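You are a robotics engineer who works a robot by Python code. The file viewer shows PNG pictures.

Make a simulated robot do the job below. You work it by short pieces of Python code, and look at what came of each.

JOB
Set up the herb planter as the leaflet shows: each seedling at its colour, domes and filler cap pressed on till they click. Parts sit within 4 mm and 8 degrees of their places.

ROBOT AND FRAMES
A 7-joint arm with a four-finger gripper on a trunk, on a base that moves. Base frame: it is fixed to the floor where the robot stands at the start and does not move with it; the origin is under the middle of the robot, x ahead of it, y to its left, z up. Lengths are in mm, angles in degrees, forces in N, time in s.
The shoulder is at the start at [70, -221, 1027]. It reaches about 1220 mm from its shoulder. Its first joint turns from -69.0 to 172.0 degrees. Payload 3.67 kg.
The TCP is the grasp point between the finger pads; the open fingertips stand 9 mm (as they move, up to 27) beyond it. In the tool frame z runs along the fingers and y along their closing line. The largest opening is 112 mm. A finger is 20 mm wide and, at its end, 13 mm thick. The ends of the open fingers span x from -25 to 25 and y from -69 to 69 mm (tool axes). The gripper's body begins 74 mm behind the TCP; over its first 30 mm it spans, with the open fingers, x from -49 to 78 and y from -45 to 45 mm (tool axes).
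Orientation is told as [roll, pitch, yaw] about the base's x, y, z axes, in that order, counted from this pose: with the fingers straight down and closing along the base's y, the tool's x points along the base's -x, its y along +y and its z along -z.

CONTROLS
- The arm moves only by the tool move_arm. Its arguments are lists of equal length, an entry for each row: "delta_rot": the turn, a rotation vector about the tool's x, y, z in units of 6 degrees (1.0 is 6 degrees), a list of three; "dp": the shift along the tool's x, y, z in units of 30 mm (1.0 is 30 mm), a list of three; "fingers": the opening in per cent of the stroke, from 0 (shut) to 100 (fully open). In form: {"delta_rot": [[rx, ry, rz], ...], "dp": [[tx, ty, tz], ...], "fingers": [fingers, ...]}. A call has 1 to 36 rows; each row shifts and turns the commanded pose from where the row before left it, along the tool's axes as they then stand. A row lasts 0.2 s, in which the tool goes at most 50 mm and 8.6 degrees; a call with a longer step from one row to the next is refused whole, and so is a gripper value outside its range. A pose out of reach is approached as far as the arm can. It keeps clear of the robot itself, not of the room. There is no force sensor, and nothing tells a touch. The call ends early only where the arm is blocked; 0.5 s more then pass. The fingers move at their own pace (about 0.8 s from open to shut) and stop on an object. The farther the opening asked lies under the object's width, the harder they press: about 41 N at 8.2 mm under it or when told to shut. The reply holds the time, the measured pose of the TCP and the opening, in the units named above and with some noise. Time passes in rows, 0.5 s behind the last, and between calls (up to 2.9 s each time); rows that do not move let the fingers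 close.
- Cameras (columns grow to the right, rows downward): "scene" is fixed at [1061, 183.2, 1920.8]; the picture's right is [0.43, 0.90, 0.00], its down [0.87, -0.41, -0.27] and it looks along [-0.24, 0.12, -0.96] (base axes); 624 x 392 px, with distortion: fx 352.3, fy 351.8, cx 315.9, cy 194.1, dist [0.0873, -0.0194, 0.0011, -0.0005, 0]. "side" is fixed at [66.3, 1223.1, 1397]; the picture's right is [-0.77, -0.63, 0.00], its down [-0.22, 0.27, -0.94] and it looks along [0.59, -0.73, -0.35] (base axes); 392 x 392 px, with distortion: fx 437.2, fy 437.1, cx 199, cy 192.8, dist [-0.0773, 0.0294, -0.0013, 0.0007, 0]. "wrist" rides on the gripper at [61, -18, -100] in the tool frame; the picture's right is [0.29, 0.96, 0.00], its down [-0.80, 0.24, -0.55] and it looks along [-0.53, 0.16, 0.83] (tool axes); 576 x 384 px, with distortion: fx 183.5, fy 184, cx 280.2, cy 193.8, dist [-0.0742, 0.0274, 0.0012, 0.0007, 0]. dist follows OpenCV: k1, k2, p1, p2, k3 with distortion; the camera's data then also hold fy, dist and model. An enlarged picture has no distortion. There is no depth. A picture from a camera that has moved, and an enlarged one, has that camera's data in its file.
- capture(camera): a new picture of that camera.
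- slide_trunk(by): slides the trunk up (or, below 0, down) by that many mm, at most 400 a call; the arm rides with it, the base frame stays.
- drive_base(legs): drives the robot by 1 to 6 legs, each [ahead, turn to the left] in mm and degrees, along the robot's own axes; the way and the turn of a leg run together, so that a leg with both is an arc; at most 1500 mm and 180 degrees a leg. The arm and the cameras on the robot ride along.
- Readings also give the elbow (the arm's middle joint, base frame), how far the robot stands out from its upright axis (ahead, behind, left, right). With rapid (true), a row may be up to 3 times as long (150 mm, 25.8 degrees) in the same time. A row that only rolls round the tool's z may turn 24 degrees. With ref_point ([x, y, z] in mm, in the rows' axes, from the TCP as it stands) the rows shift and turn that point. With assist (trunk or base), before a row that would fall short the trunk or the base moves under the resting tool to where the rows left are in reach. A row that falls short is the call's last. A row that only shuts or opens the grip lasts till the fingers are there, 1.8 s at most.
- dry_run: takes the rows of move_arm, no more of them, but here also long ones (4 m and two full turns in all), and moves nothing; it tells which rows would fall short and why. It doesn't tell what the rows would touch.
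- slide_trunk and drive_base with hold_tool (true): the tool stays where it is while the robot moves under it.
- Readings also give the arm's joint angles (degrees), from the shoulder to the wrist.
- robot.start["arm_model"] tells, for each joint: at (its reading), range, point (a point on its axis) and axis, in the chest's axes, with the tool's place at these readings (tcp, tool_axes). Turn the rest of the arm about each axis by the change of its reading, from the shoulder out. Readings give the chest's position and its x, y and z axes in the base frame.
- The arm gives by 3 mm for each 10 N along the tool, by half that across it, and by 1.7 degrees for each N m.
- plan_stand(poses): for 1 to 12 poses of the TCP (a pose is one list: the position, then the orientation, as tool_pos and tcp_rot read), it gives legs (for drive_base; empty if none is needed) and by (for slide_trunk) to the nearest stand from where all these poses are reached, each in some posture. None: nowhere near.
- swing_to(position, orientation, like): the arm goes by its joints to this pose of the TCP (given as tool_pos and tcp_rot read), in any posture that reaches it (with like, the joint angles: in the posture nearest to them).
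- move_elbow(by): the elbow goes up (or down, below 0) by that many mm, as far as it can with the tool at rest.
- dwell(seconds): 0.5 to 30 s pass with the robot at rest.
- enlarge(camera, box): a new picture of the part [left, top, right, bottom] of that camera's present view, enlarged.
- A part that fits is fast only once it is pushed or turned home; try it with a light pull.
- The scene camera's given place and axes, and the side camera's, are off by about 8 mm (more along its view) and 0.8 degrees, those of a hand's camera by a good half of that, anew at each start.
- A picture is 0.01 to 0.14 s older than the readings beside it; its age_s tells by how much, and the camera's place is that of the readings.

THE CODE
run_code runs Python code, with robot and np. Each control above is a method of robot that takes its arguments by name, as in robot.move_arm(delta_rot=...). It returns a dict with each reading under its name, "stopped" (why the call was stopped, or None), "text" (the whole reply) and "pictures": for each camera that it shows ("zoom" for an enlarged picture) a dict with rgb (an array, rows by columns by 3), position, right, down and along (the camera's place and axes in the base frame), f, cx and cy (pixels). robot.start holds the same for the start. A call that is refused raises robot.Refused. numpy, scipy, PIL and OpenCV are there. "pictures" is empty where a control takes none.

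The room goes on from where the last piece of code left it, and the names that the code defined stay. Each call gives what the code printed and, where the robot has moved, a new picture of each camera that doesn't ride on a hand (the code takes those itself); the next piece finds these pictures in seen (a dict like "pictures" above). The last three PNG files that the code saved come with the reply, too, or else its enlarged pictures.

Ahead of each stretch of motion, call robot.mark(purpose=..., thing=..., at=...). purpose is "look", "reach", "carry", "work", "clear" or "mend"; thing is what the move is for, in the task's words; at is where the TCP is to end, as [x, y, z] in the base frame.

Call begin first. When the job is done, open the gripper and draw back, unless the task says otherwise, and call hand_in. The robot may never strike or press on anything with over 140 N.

Request:
begin()

```text
The code runs in /workdir/runs/start0.
t: 0.0
tool_pos: [472.9, 256.8, 1140.4]
tcp_rot: [0.0, 0.1, 0.0]
width: 112.2
joint angles: [124.2, 4.0, 95.6, 98.3, 124.9, 92.2, -83.2]
elbow: [502.5, -222.9, 1325.7]
trunk travel left (down, up): [-475.0, 365.0]
robot x, y, heading: [-0.6, 1.0, 0.0]
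stands out: [585.0, 280.0, 336.0, 303.0]
chest position: [-0.6, -0.1, 1026.4]
chest axes: [[1.0, 0.0, -0.0002], [0.0, 1.0, 0.0001], [0.0002, -0.0001, 1.0]]
at 0 s; pictures: scene, side
```

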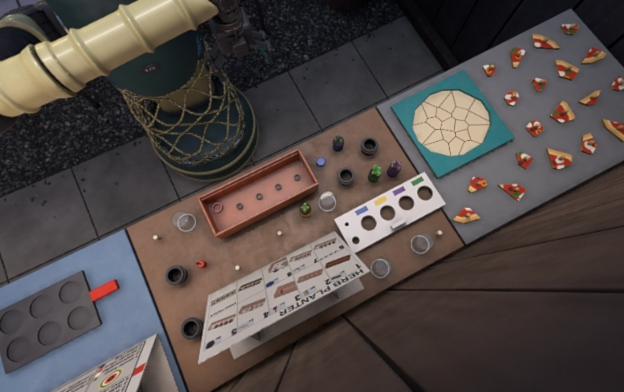

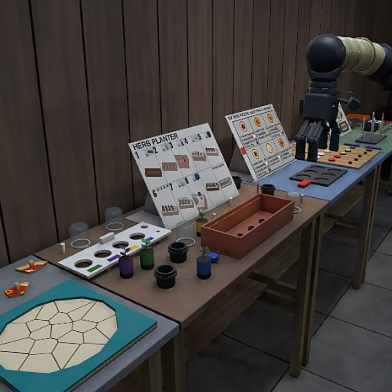

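```python
print(robot.start.keys())
print(robot.start['arm_model'])
for k,v in robot.start['pictures'].items():
    print(k,{a:b for a,b in v.items() if a!='rgb'})
from PIL import Image
r=robot.enlarge(camera='side',box=[125,115,245,235])
z=r['pictures']['zoom']; print(z['rgb'].shape,{a:b for a,b in z.items() if a!='rgb'})
Image.fromarray(z['rgb']).save('a.png')
r=robot.enlarge(camera='scene',box=[190,225,380,370])
z=r['pictures']['zoom']; print(z['rgb'].shape)
Image.fromarray(z['rgb']).rotate(180).save('b.png')
r=robot.capture(camera='wrist')
Image.fromarray(r['pictures']['wrist']['rgb']).save('c.png')
print(r['text'])
```

```text
dict_keys(['stopped', 'text', 't', 'tool_pos', 'tcp_rot', 'width', 'joint angles', 'elbow', 'trunk travel left (down, up)', 'robot x, y, heading', 'stands out', 'chest position', 'chest axes', 'pictures', 'arm_model'])
{'at': [124.23, 4.02, 95.63, 98.33, 124.93, 92.16, -83.23], 'range': [[-66.0, 170.0], [-23.0, 147.0], [-147.0, 147.0], [2.0, 144.0], [-164.0, 164.0], [-115.0, 115.0], [-172.0, 172.0]], 'point': [[69.8, -136.1, 0.1], [69.8, -221.4, 0.1], [198.5, -232.3, 87.7], [498.7, -221.5, 296.4], [510.6, -66.3, 323.1], [472.4, 257.6, 335.4], [472.4, 257.6, 280.4]], 'axis': [[0.0, -1.0, 0.0001], [0.5627, -0.0001, -0.8267], [0.8246, -0.07, 0.5613], [-0.5656, -0.0978, 0.8188], [-0.1171, 0.9924, 0.0377], [-0.9931, -0.1171, -0.0007], [0.0007, 0.0001, -1.0]], 'slides': [False, False, False, False, False, False, False], 'tcp': [472.5, 257.6, 113.9], 'tool_axes': [[-1.0, 0.0007, -0.0007], [0.0007, 1.0, 0.0001], [0.0007, 0.0001, -1.0]]}
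scene {'position': array([1061. ,  183.2, 1920.8]), 'right': array([0.43  , 0.9028, 0.    ]), 'down': array([ 0.8693, -0.414 , -0.27  ]), 'along': array([-0.2438,  0.1161, -0.9628]), 'f': 352.3, 'cx': 315.9, 'cy': 194.1, 'fy': 351.8, 'dist': array([ 0.0873, -0.0194,  0.0011, -0.0005,  0.    ]), 'model': 'radial', 'age_s': 0.033}
wrist {'position': array([ 410.5,  241.3, 1239.9]), 'right': array([-0.288 ,  0.9576, -0.0011]), 'down': array([0.7974, 0.2405, 0.5535]), 'along': array([ 0.5303,  0.1585, -0.8329]), 'f': 183.5, 'cx': 280.2, 'cy': 193.8, 'fy': 184.0, 'dist': array([-0.0742,  0.0274,  0.0012,  0.0007,  0.    ]), 'model': 'radial', 'age_s': 0.039}
side {'position': array([  66.3, 1223.1, 1397. ]), 'right': array([-0.7744, -0.6327,  0.    ]), 'down': array([-0.2189,  0.2679, -0.9383]), 'along': array([ 0.5936, -0.7266, -0.3459]), 'f': 437.2, 'cx': 199.0, 'cy': 192.8, 'fy': 437.1, 'dist': array([-0.0773,  0.0294, -0.0013,  0.0007,  0.    ]), 'model': 'radial', 'age_s': 0.049}
(392, 392, 3) {'position': array([  66.3, 1223.1, 1397. ]), 'right': array([-0.7744, -0.6327,  0.    ]), 'down': array([-0.2189,  0.2679, -0.9383]), 'along': array([ 0.5936, -0.7266, -0.3459]), 'f': 1422.2, 'cx': 241.8, 'cy': 254.1, 'age_s': 0.049}
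(388, 624, 3)
taken
at 0 s; pictures: a.png, b.png, c.png
```

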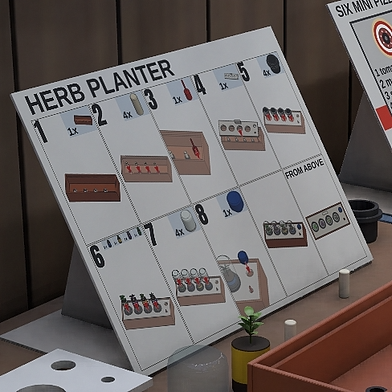

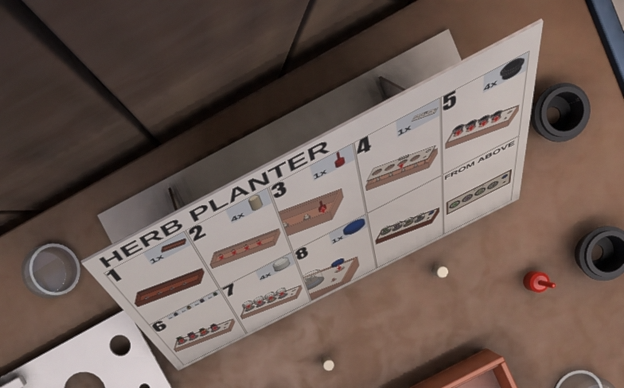

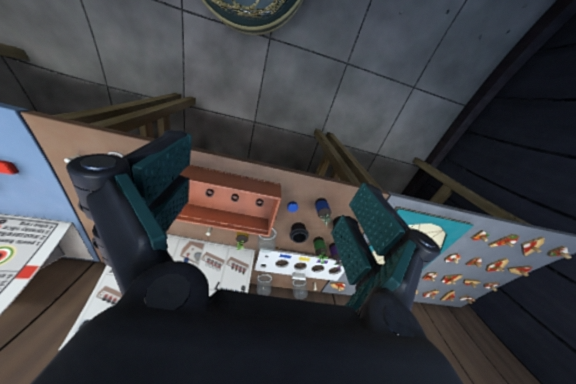

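```python
import cv2
def zoom(cam,box):
    r=robot.enlarge(camera=cam,box=[int(b) for b in box]); return r['pictures']['zoom']
def up(a,s=2): return cv2.resize(a,None,fx=s,fy=s,interpolation=cv2.INTER_CUBIC)
a=zoom('side',[130,138,190,198]); b=zoom('side',[170,125,230,185]); c=zoom('side',[145,172,205,232]); d=zoom('side',[185,155,245,215])
Image.fromarray(up(np.hstack([a['rgb'],b['rgb']]))).save('a.png')
Image.fromarray(up(np.hstack([c['rgb'],d['rgb']]))).save('b.png')
```

```text
at 0 s; pictures: a.png, b.png
```

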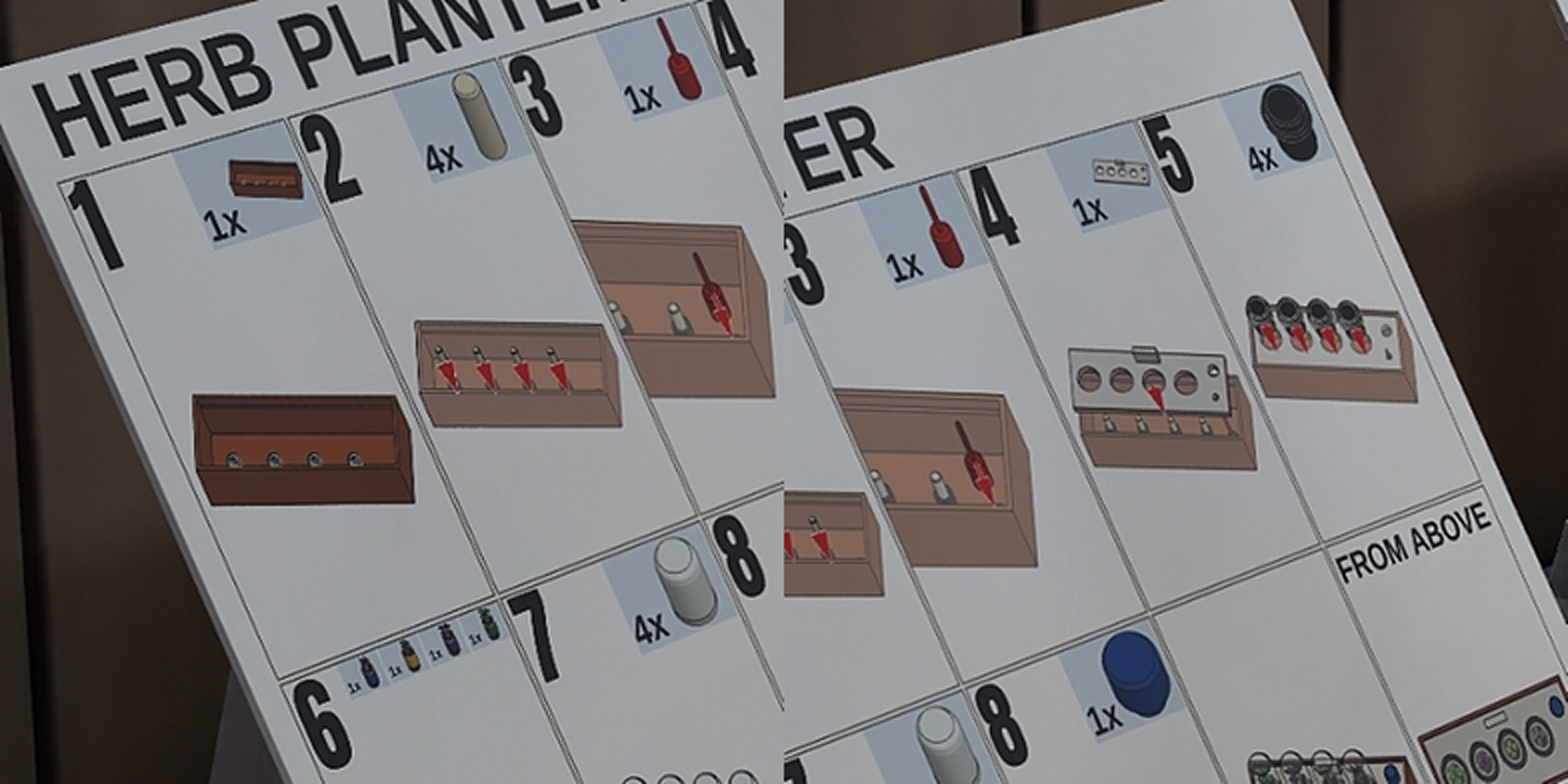

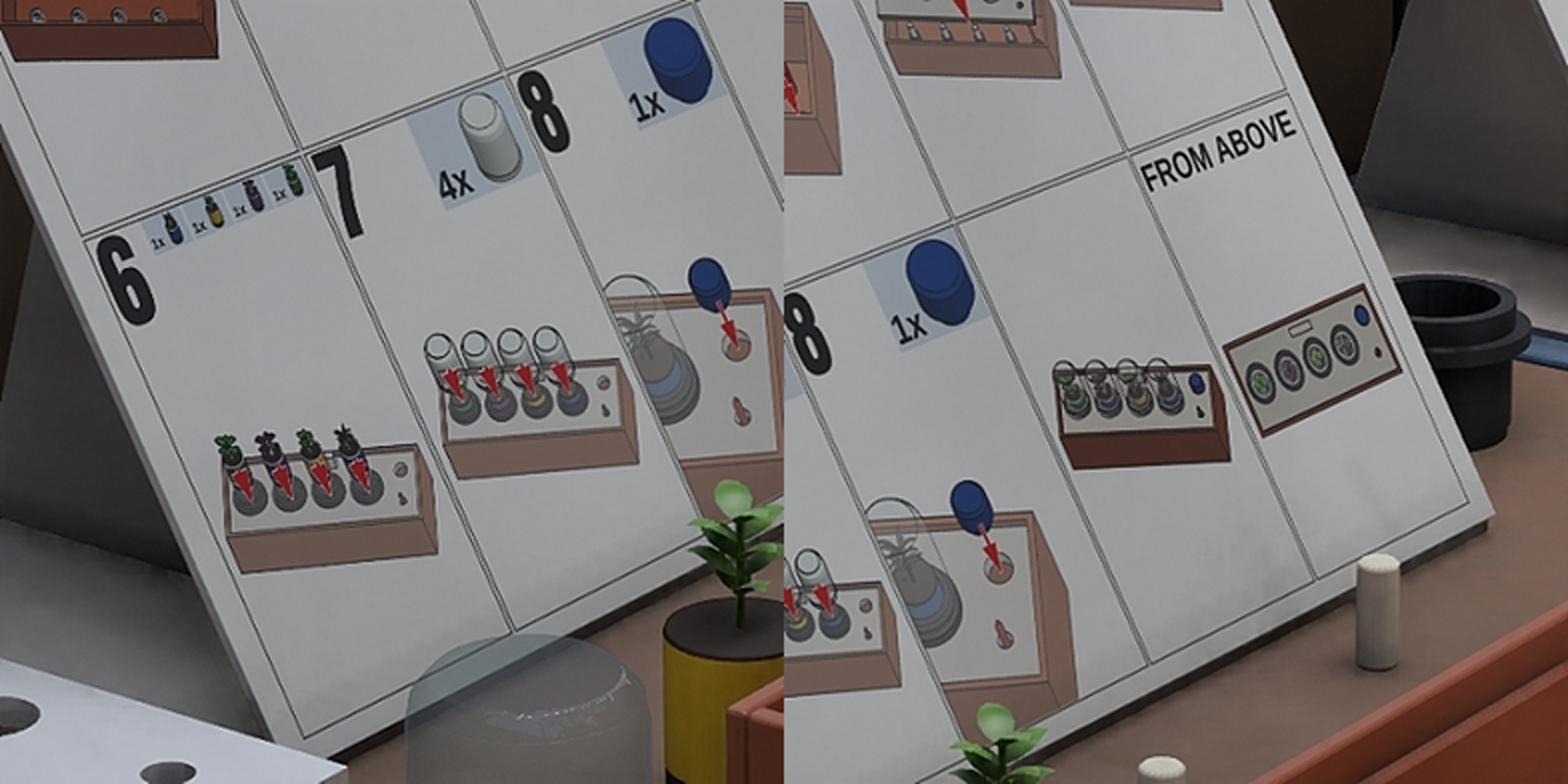

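```python
S={}
S['a']=zoom('scene',[140,180,290,290]); S['b']=zoom('scene',[280,125,430,235]); S['c']=zoom('scene',[320,160,470,290])
for k in 'abc': Image.fromarray(up(S[k]['rgb'])).save(k+'.png'); print({a:b for a,b in S[k].items() if a!='rgb'})
```

```text
{'position': array([1061. ,  183.2, 1920.8]), 'right': array([0.43  , 0.9028, 0.    ]), 'down': array([ 0.8693, -0.414 , -0.27  ]), 'along': array([-0.2438,  0.1161, -0.9628]), 'f': 1250.4, 'cx': 663.2, 'cy': 50.0, 'age_s': 0.033}
{'position': array([1061. ,  183.2, 1920.8]), 'right': array([0.43  , 0.9028, 0.    ]), 'down': array([ 0.8693, -0.414 , -0.27  ]), 'along': array([-0.2438,  0.1161, -0.9628]), 'f': 1245.9, 'cx': 175.2, 'cy': 243.7, 'age_s': 0.033}
{'position': array([1061. ,  183.2, 1920.8]), 'right': array([0.43  , 0.9028, 0.    ]), 'down': array([ 0.8693, -0.414 , -0.27  ]), 'along': array([-0.2438,  0.1161, -0.9628]), 'f': 1057.1, 'cx': 78.1, 'cy': 102.3, 'age_s': 0.033}
at 0 s; pictures: a.png, b.png, c.png
```

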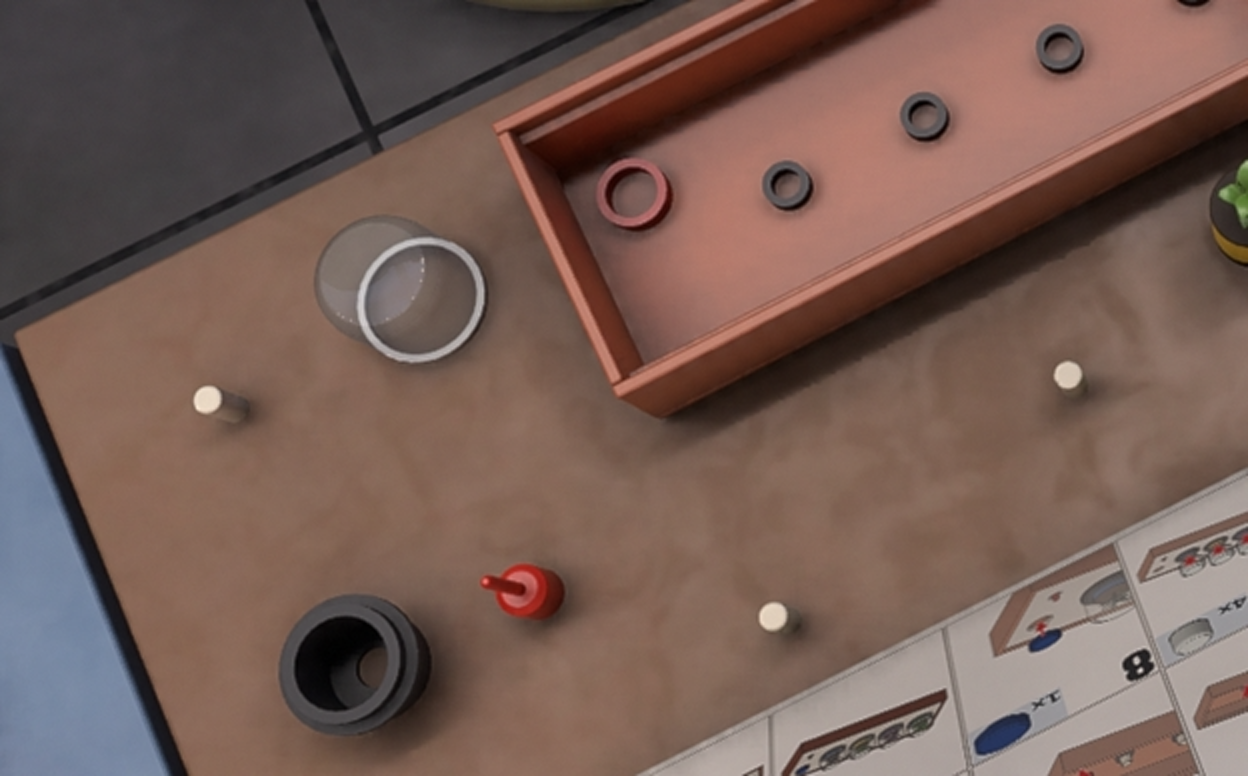

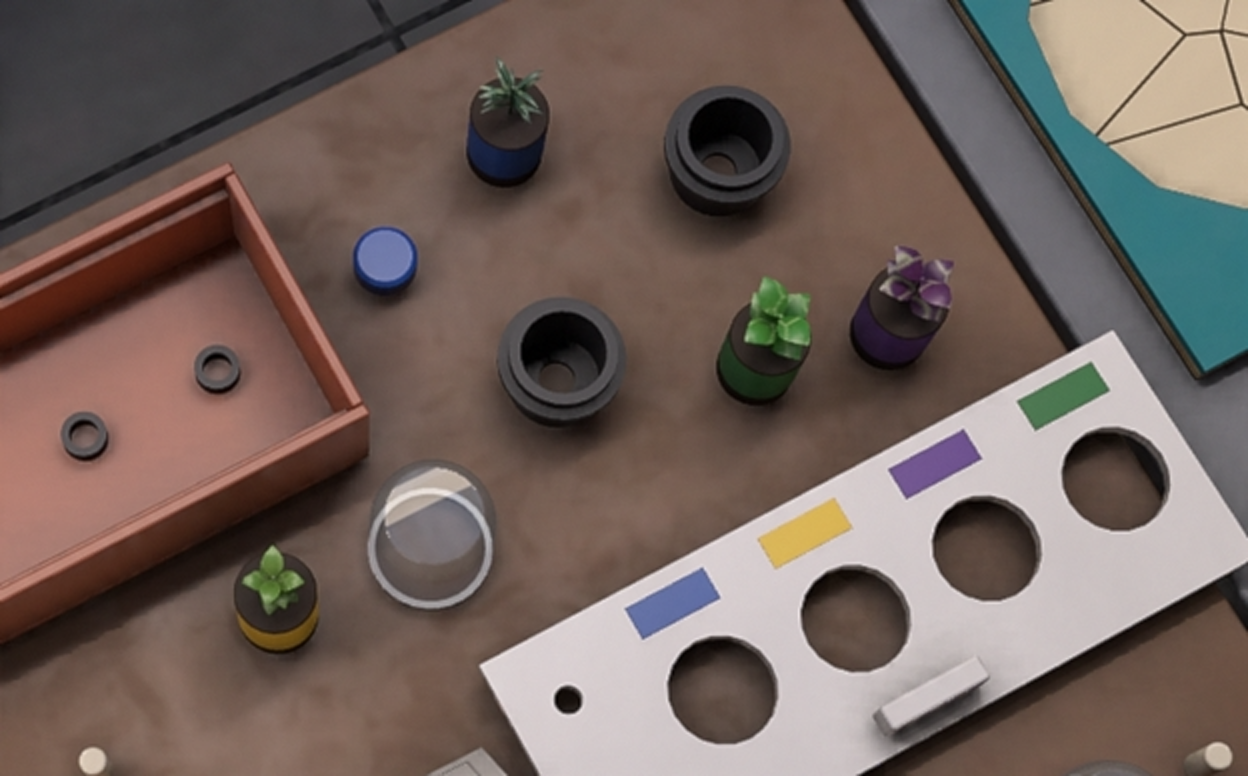

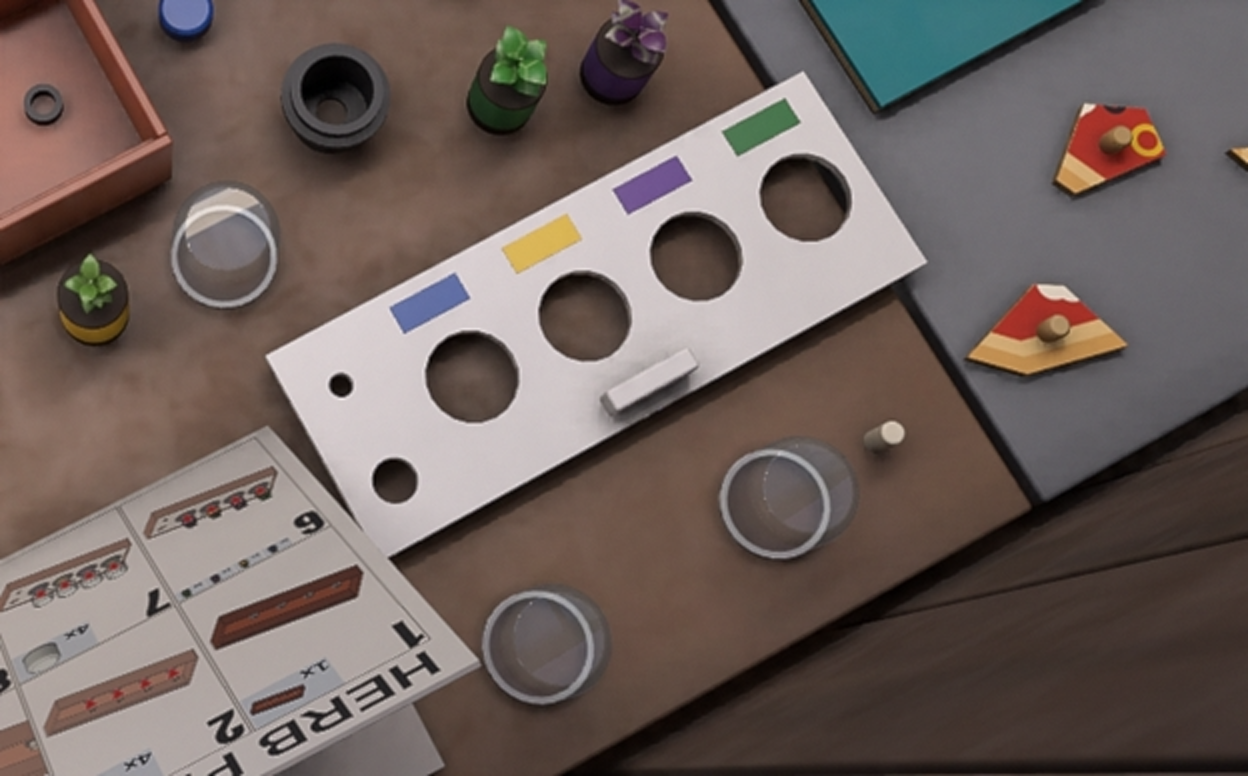

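```python
D={}
D['a']=zoom('side',[45,195,165,315]); D['b']=zoom('side',[135,200,235,300]); D['c']=zoom('side',[205,165,315,275])
for k in 'abc': Image.fromarray(up(D[k]['rgb'],3)).save(k+'.png'); print({a:b for a,b in D[k].items() if a in('f','cx','cy')})
```

```text
{'f': 1397.6, 'cx': 500.6, 'cy': -6.3}
{'f': 1698.8, 'cx': 250.8, 'cy': -28.1}
{'f': 1544.6, 'cx': -21.3, 'cy': 98.6}
at 0 s; pictures: a.png, b.png, c.png
```

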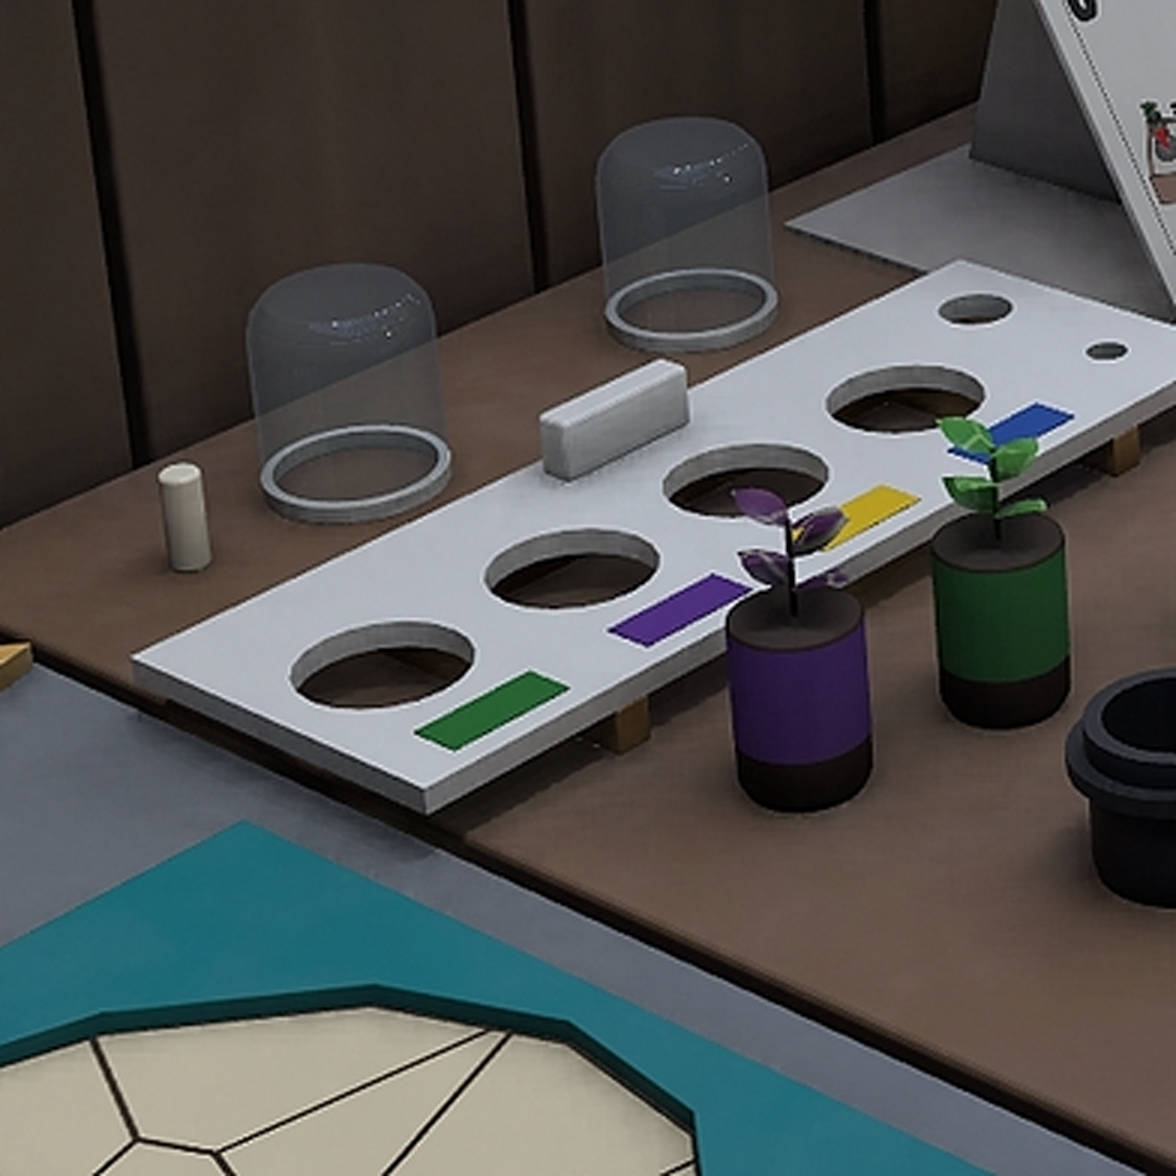

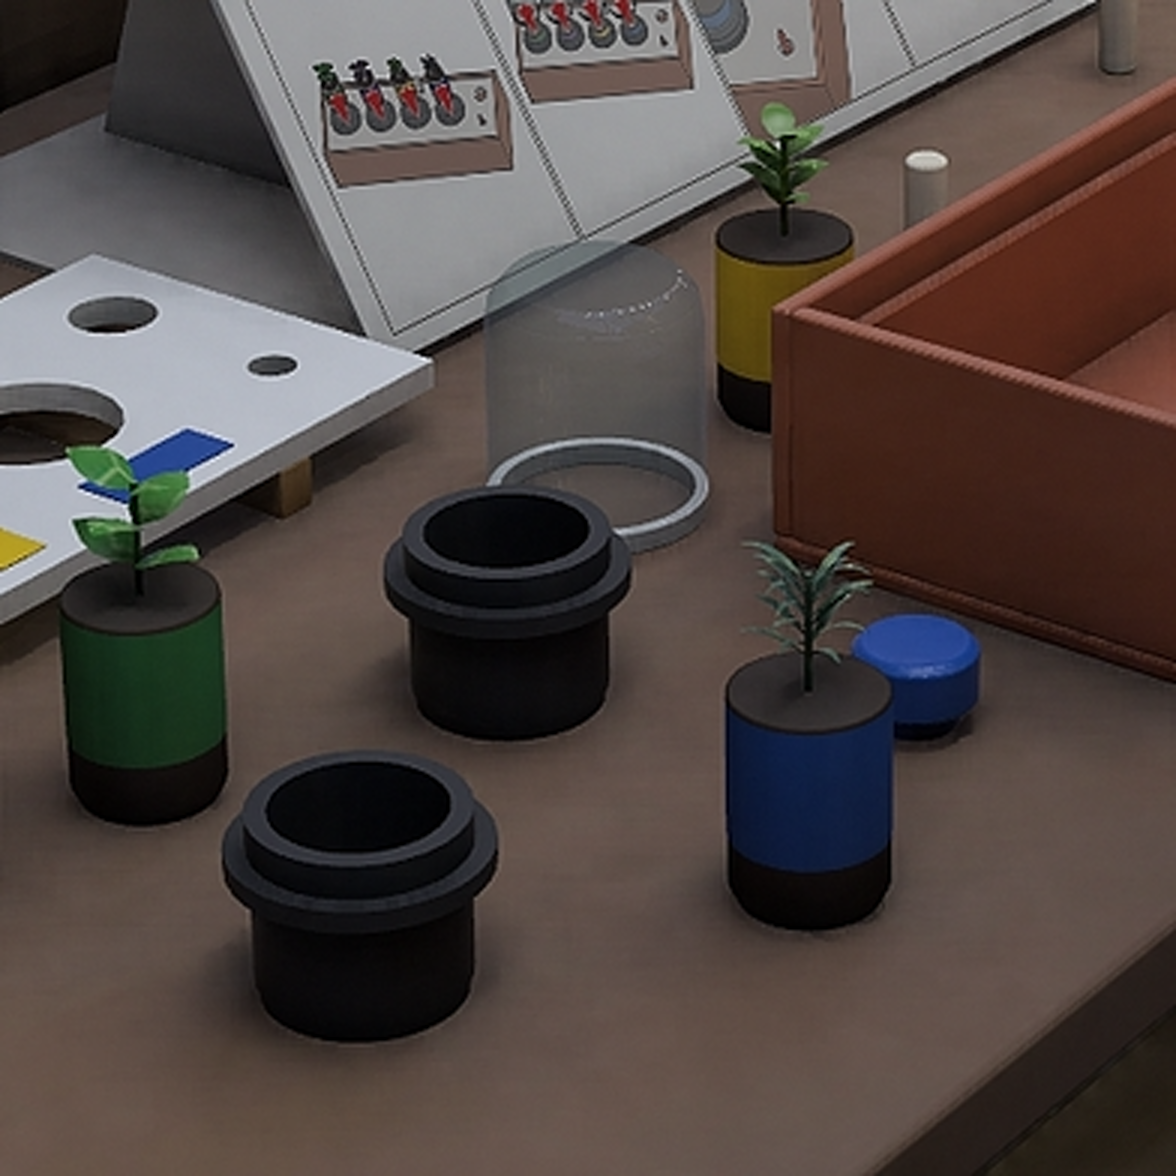

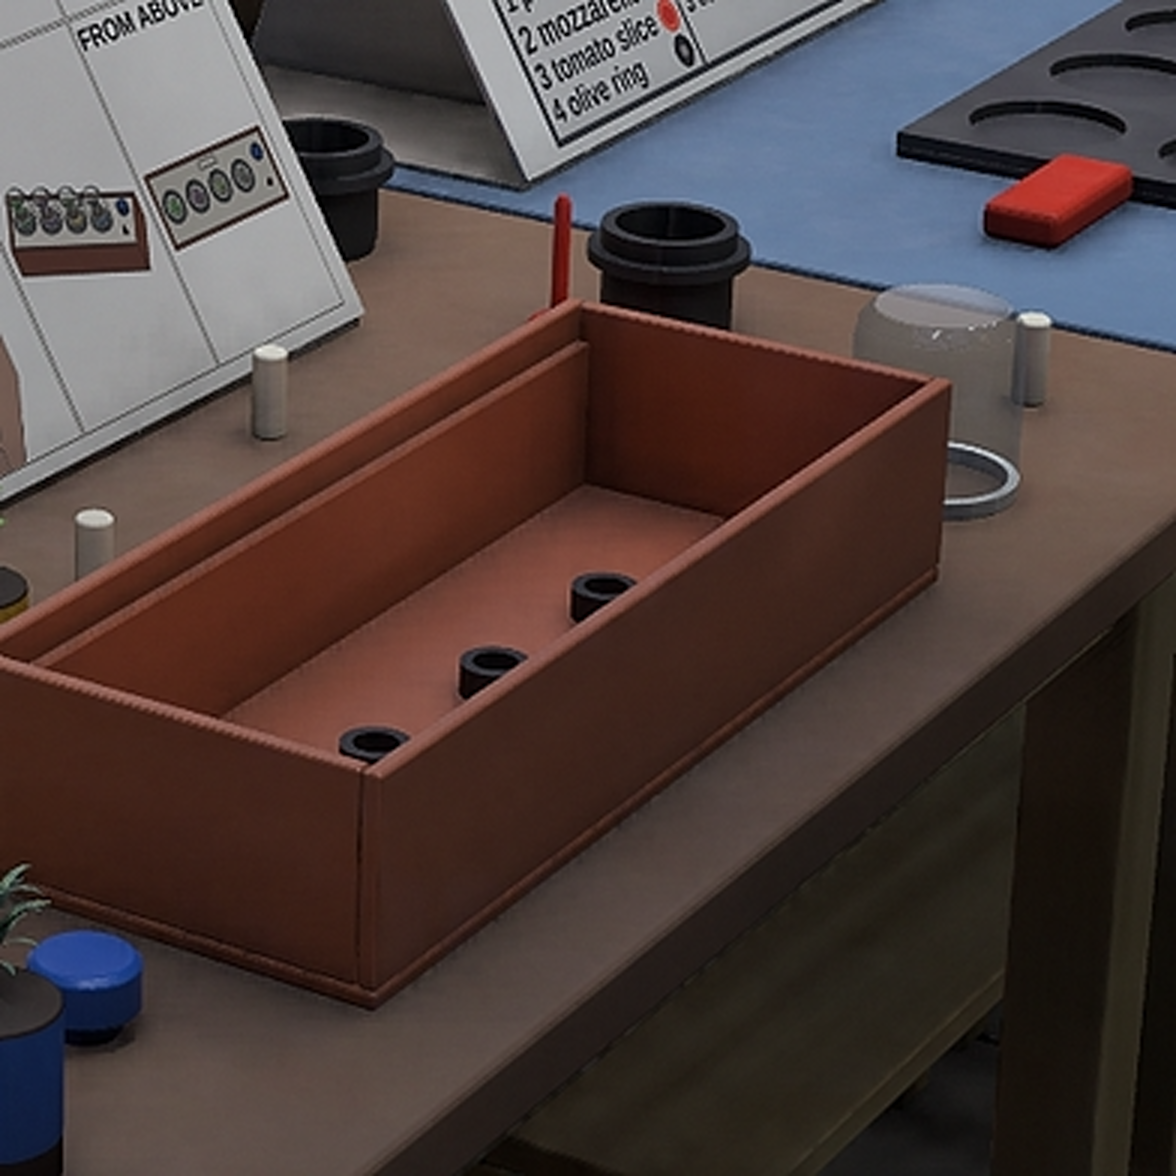

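```python
from scipy.spatial.transform import Rotation as Rot
from scipy.optimize import least_squares
np.set_printoptions(precision=2,suppress=True,linewidth=160)
def nrm(p,u,v,s=1):
    u=(u+0.5)/s-0.5; v=(v+0.5)/s-0.5
    if 'dist' in p and p.get('dist') is not None:
        K=np.array([[p['f'],0,p['cx']],[0,p['fy'],p['cy']],[0,0,1]])
        return cv2.undistortPointsIter(np.array([[[u,v]]],float),K,np.array(p['dist'],float),None,None,(3,100,1e-10))[0,0]
    return np.array([(u-p['cx'])/p['f'],(v-p['cy'])/p.get('fy',p['f'])])
def camR(p):
    M=np.array([p['right'],p['down'],p['along']]).T
    U,_,V=np.linalg.svd(M); return U@V
def ray(p,u,v,s=1):
    n=nrm(p,u,v,s); d=camR(p)@np.array([n[0],n[1],1]); return np.array(p['position'],float),d/np.linalg.norm(d)
def tri(rs):
    A=np.zeros((3,3));b=np.zeros(3)
    for o,d in rs:
        M=np.eye(3)-np.outer(d,d);A+=M;b+=M@o
    X=np.linalg.solve(A,b); return X,[np.linalg.norm(np.cross(X-o,d)) for o,d in rs]
F={
'tk_nr':[(S['a'],497,124,2),(D['c'],951,381,3)],
'tk_fr':[(S['a'],615,390,2),(D['c'],572,299,3)],
'tk_nl':[(S['b'],230,165,2),(D['c'],378,778,3)],
'tk_fl':[(S['b'],368,408,2),(D['b'],775,308,3)],
'w1':[(S['a'],208,401,2),(D['c'],1034,319,3)],
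'w2':[(S['a'],773,617,2),(D['c'],270,353,3)],
'w3':[(S['a'],1068,376,2),(D['c'],95,517,3)],
'w4':[(S['c'],891,433,2),(D['a'],181,472,3)],
'ftip':[(S['a'],487,581,2),(D['c'],563,199,3)],
'dk_nr':[(S['c'],266,356,2),(D['b'],433,360,3)],
'dk_nl':[(S['c'],803,71,2),(D['a'],426,791,3)],
'dk_fl':[(S['c'],927,263,2),(D['a'],132,657,3)],
'hs':[(S['c'],341,385,2),(D['a'],1107,351,3)],
'hf':[(S['c'],395,480,2),(D['a'],975,308,3)],
'cap':[(S['b'],385,257,2),(D['b'],916,642,3)],
'w1b':[(S['a'],236,408,2),(D['c'],1031,400,3)],
's1':[(S['a'],787,185,2),(D['c'],605,586,3)],
's2':[(S['a'],924,116,2),(D['c'],495,660,3)],
's3':[(S['a'],1059,48,2),(D['c'],375,742,3)],
'potA':[(S['b'],563,351,2),(D['b'],507,532,3)],
'potB':[(S['b'],731,135,2),(D['b'],358,804,3)],
'potC':[(S['a'],341,665,2),(D['c'],670,222,3)],
}
for k,v in F.items():
    X,e=tri([ray(*o) for o in v]); print(k,X,np.round(e,1))
```

```text
tk_nr [661.4  -13.31 880.75] [8.8 8.8]
tk_fr [791.88  -7.63 878.94] [11. 11.]
tk_nl [643.54 328.96 878.98] [7.3 7.3]
tk_fl [773.56 336.53 878.19] [8. 8.]
w1 [ 710.66 -175.72  843.15] [10. 10.]
w2 [899.32   9.8  838.22] [10. 10.]
w3 [857.78 163.76 838.82] [8.6 8.6]
w4 [1063.21  608.98  834.71] [4.9 4.9]
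ftip [843.15 -82.87 881.89] [10.5 10.5]
dk_nr [889.06 336.39 829.13] [7.4 7.4]
dk_nl [870.25 669.24 829.66] [4.1 4.1]
dk_fl [991.96 675.23 827.61] [3.9 3.9]
hs [919.56 365.09 828.79] [7.3 7.3]
hf [976.   368.11 828.12] [7.4 7.4]
cap [696.54 381.32 831.47] [6.9 6.9]
w1b [ 709.07 -175.55  813.6 ] [9.9 9.9]
s1 [722.63  84.15 827.07] [8.7 8.7]
s2 [719.03 152.07 827.16] [8.2 8.2]
s3 [715.44 220.23 826.72] [8. 8.]
potA [778.73 430.94 852.42] [6.9 6.9]
potB [717.67 547.43 854.75] [5.7 5.7]
potC [ 843.38 -157.08  853.6 ] [10.5 10.5]
at 0 s; pictures: none, as the robot has not moved
```

```python
g1=zoom('side',[280,65,380,165]); g2=zoom('scene',[190,0,294,65])
Image.fromarray(up(g1['rgb'],3)).save('a.png'); Image.fromarray(up(g2['rgb'],2)).save('b.png')
w0=robot.capture(camera='wrist')['pictures']['wrist']
Image.fromarray(up(w0['rgb'],2.5)).save('c.png')
```

```text
at 0 s; pictures: a.png, b.png, c.png
```

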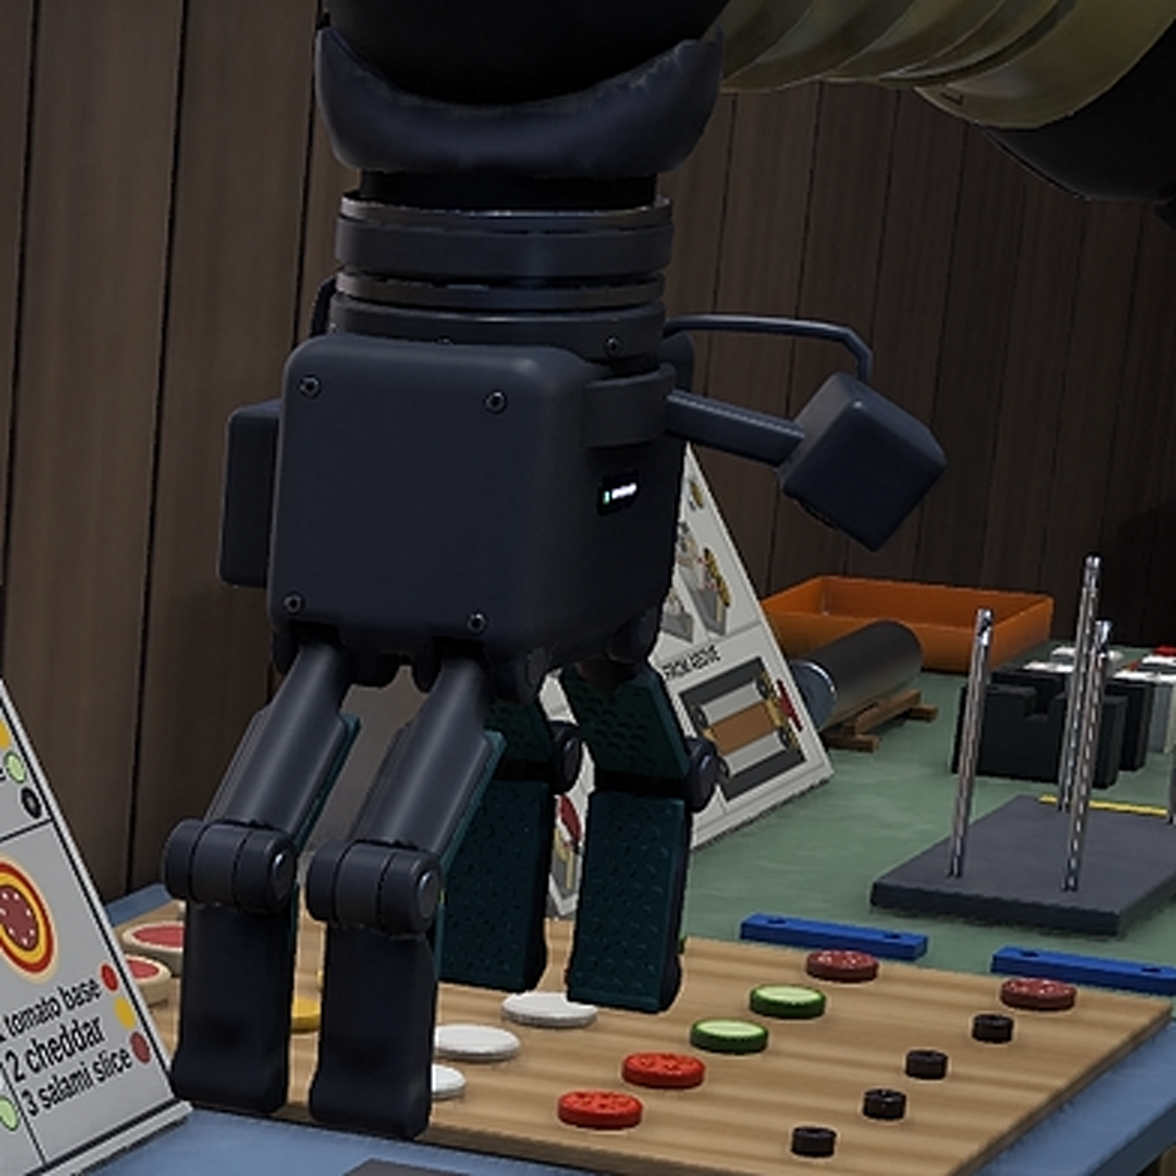

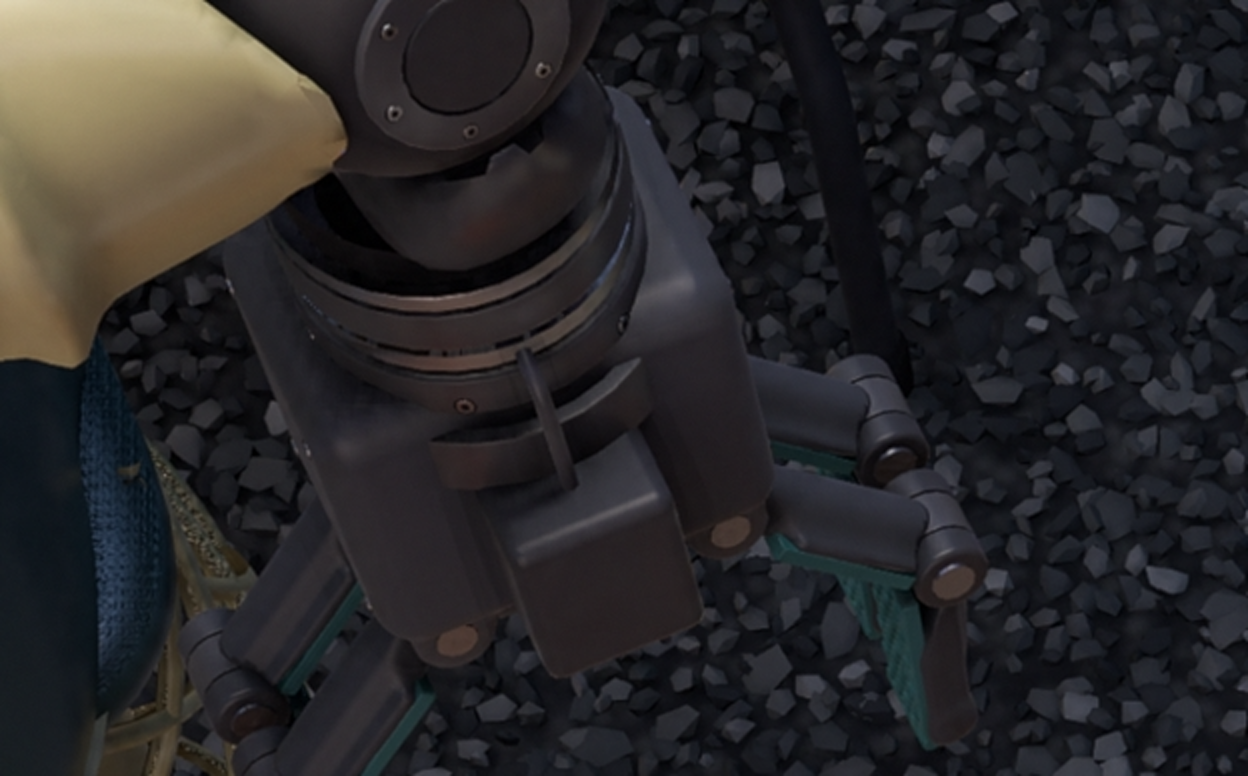

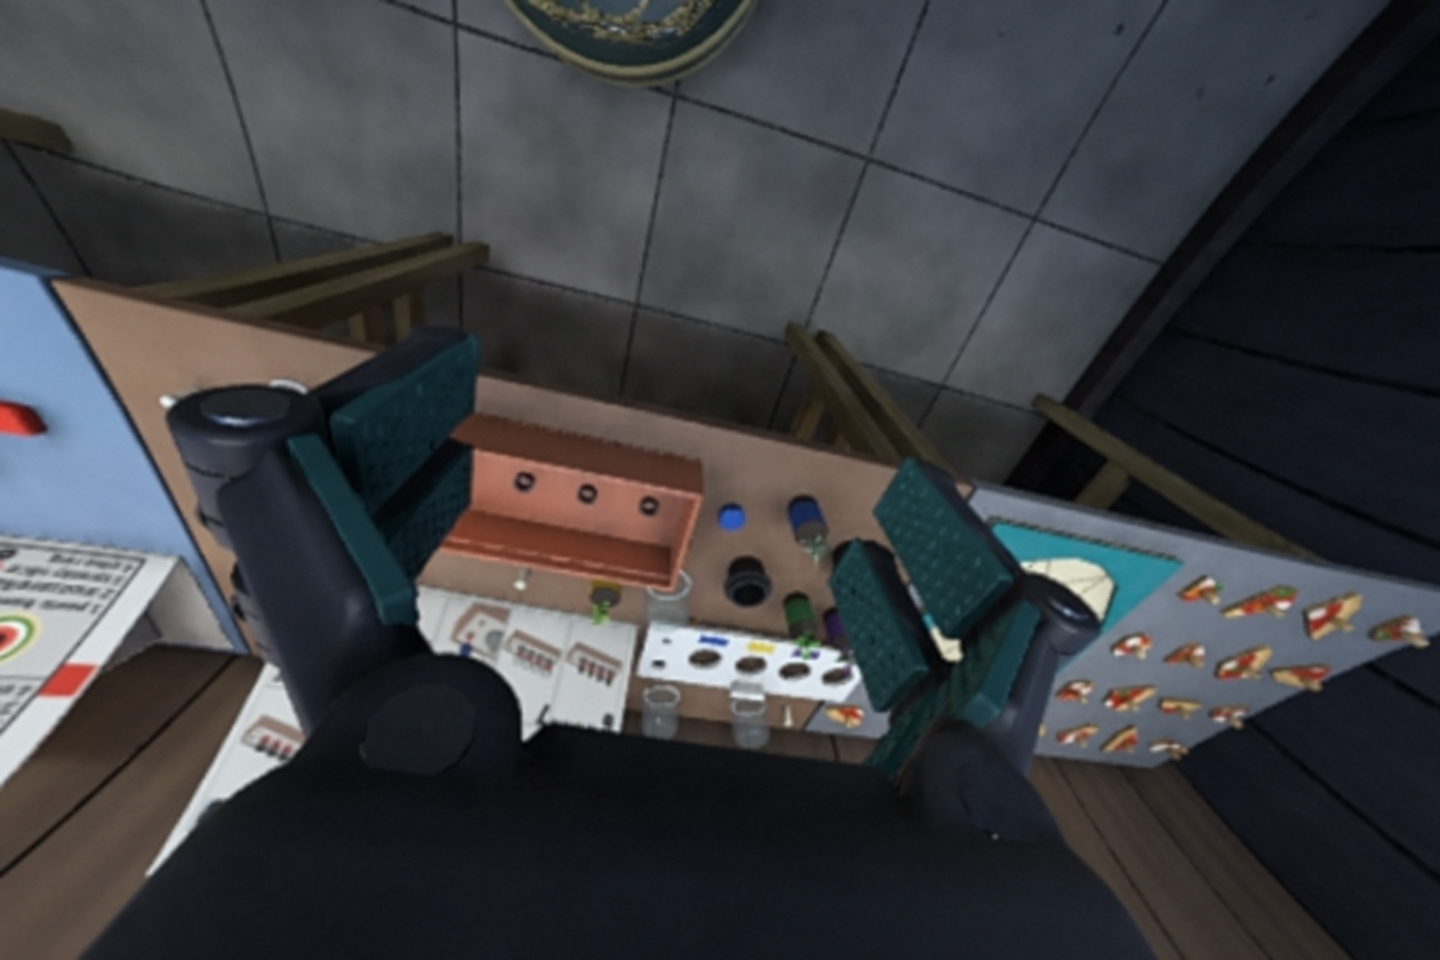

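```python
ps=[];
for i in range(8):
    r=robot.capture(camera='wrist'); p=r['pictures']['wrist']; ps.append(np.r_[p['position'],p['along']*1000,p['right']*1000])
print(r.keys()); print(np.array(ps))
poses=[[710,-175,850,0,0,0],[1063,609,850,0,0,0],[1010,-180,860,0,0,0],[715,550,860,0,0,0],[1063,609,1000,0,0,0],[700,15,850,0,0,90],[1040,520,860,0,0,90],[720,290,900,0,0,90],[720,84,1000,0,0,90],[680,-80,860,0,0,0]]
print(robot.plan_stand(poses=poses))
print(robot.plan_stand(poses=poses[:5]))
```

```text
dict_keys(['stopped', 'text', 'taken', 'pictures'])
[[ 410.5  241.3 1239.9  530.3  158.5 -832.9 -288.   957.6   -1.1]
 [ 410.5  241.3 1239.9  530.3  158.5 -832.9 -288.   957.6   -1.1]
 [ 410.5  241.3 1239.9  530.3  158.5 -832.9 -288.   957.6   -1.1]
 [ 410.5  241.3 1239.9  530.3  158.5 -832.9 -288.   957.6   -1.1]
 [ 410.5  241.3 1239.9  530.3  158.5 -832.9 -288.   957.6   -1.1]
 [ 410.5  241.3 1239.9  530.3  158.5 -832.9 -288.   957.6   -1.1]
 [ 410.5  241.3 1239.9  530.3  158.5 -832.9 -288.   957.6   -1.1]
 [ 410.5  241.3 1239.9  530.3  158.5 -832.9 -288.   957.6   -1.1]]
{'stopped': None, 'text': 'legs: [[0.0, 63.4], [503.1, 0.0], [0.0, -48.4]]\nby: 0.0', 'legs': [[0.0, 63.4], [503.1, 0.0], [0.0, -48.4]], 'by': 0.0, 'pictures': {}}
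{'stopped': None, 'text': 'legs: [[0.0, 45.0], [530.3, 0.0], [0.0, -45.0]]\nby: 0.0', 'legs': [[0.0, 45.0], [530.3, 0.0], [0.0, -45.0]], 'by': 0.0, 'pictures': {}}
at 0 s; pictures: scene, side
```

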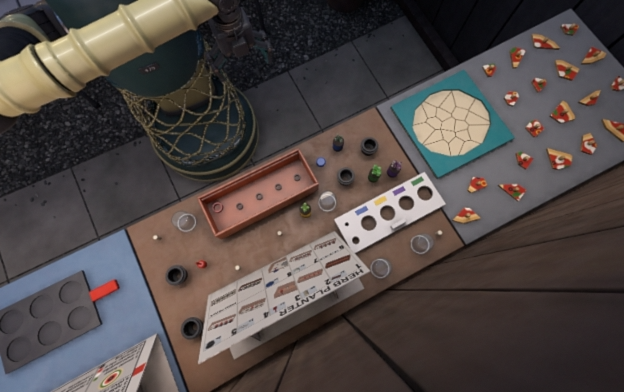

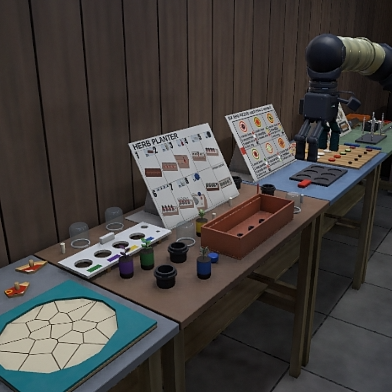

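```python
import pickle
R0=np.diag([-1.,1,-1])
def rpy2R(rpy): return Rot.from_euler('xyz',rpy,degrees=True).as_matrix()@R0
def R2rpy(R): return Rot.from_matrix(R@R0.T).as_euler('xyz',degrees=True)
V={}
def tile(cam,box,name):
    z=zoom(cam,box); z=dict(z); z['cam']=cam; V[name]=z; return z
def grid(im,step=100):
    im=im.copy()
    for x in range(0,im.shape[1],step):
        for y in range(0,im.shape[0],step):
            cv2.drawMarker(im,(x,y),(0,255,255),cv2.MARKER_CROSS,7,1)
    return im
a=tile('wrist',[170,155,290,255],'w0a'); b=tile('wrist',[240,190,350,305],'w0b'); c=tile('wrist',[0,100,140,200],'w0c')
for n,z in zip('abc',(a,b,c)):
    Image.fromarray(up(z['rgb'],2)).save(n+'.png'); print({a:b for a,b in z.items() if a!='rgb'})
```

```text
{'position': array([ 410.5,  241.3, 1239.9]), 'right': array([-0.29,  0.96, -0.  ]), 'down': array([0.8 , 0.24, 0.55]), 'along': array([ 0.53,  0.16, -0.83]), 'f': 685.9, 'cx': 482.1, 'cy': 149.1, 'age_s': 0.039, 'cam': 'wrist'}
{'position': array([ 410.5,  241.3, 1239.9]), 'right': array([-0.29,  0.96, -0.  ]), 'down': array([0.8 , 0.24, 0.55]), 'along': array([ 0.53,  0.16, -0.83]), 'f': 596.7, 'cx': 238.1, 'cy': 12.5, 'age_s': 0.039, 'cam': 'wrist'}
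{'position': array([ 410.5,  241.3, 1239.9]), 'right': array([-0.29,  0.96, -0.  ]), 'down': array([0.8 , 0.24, 0.55]), 'along': array([ 0.53,  0.16, -0.83]), 'f': 671.3, 'cx': 1078.1, 'cy': 361.0, 'age_s': 0.039, 'cam': 'wrist'}
at 0 s; pictures: a.png, b.png, c.png
```

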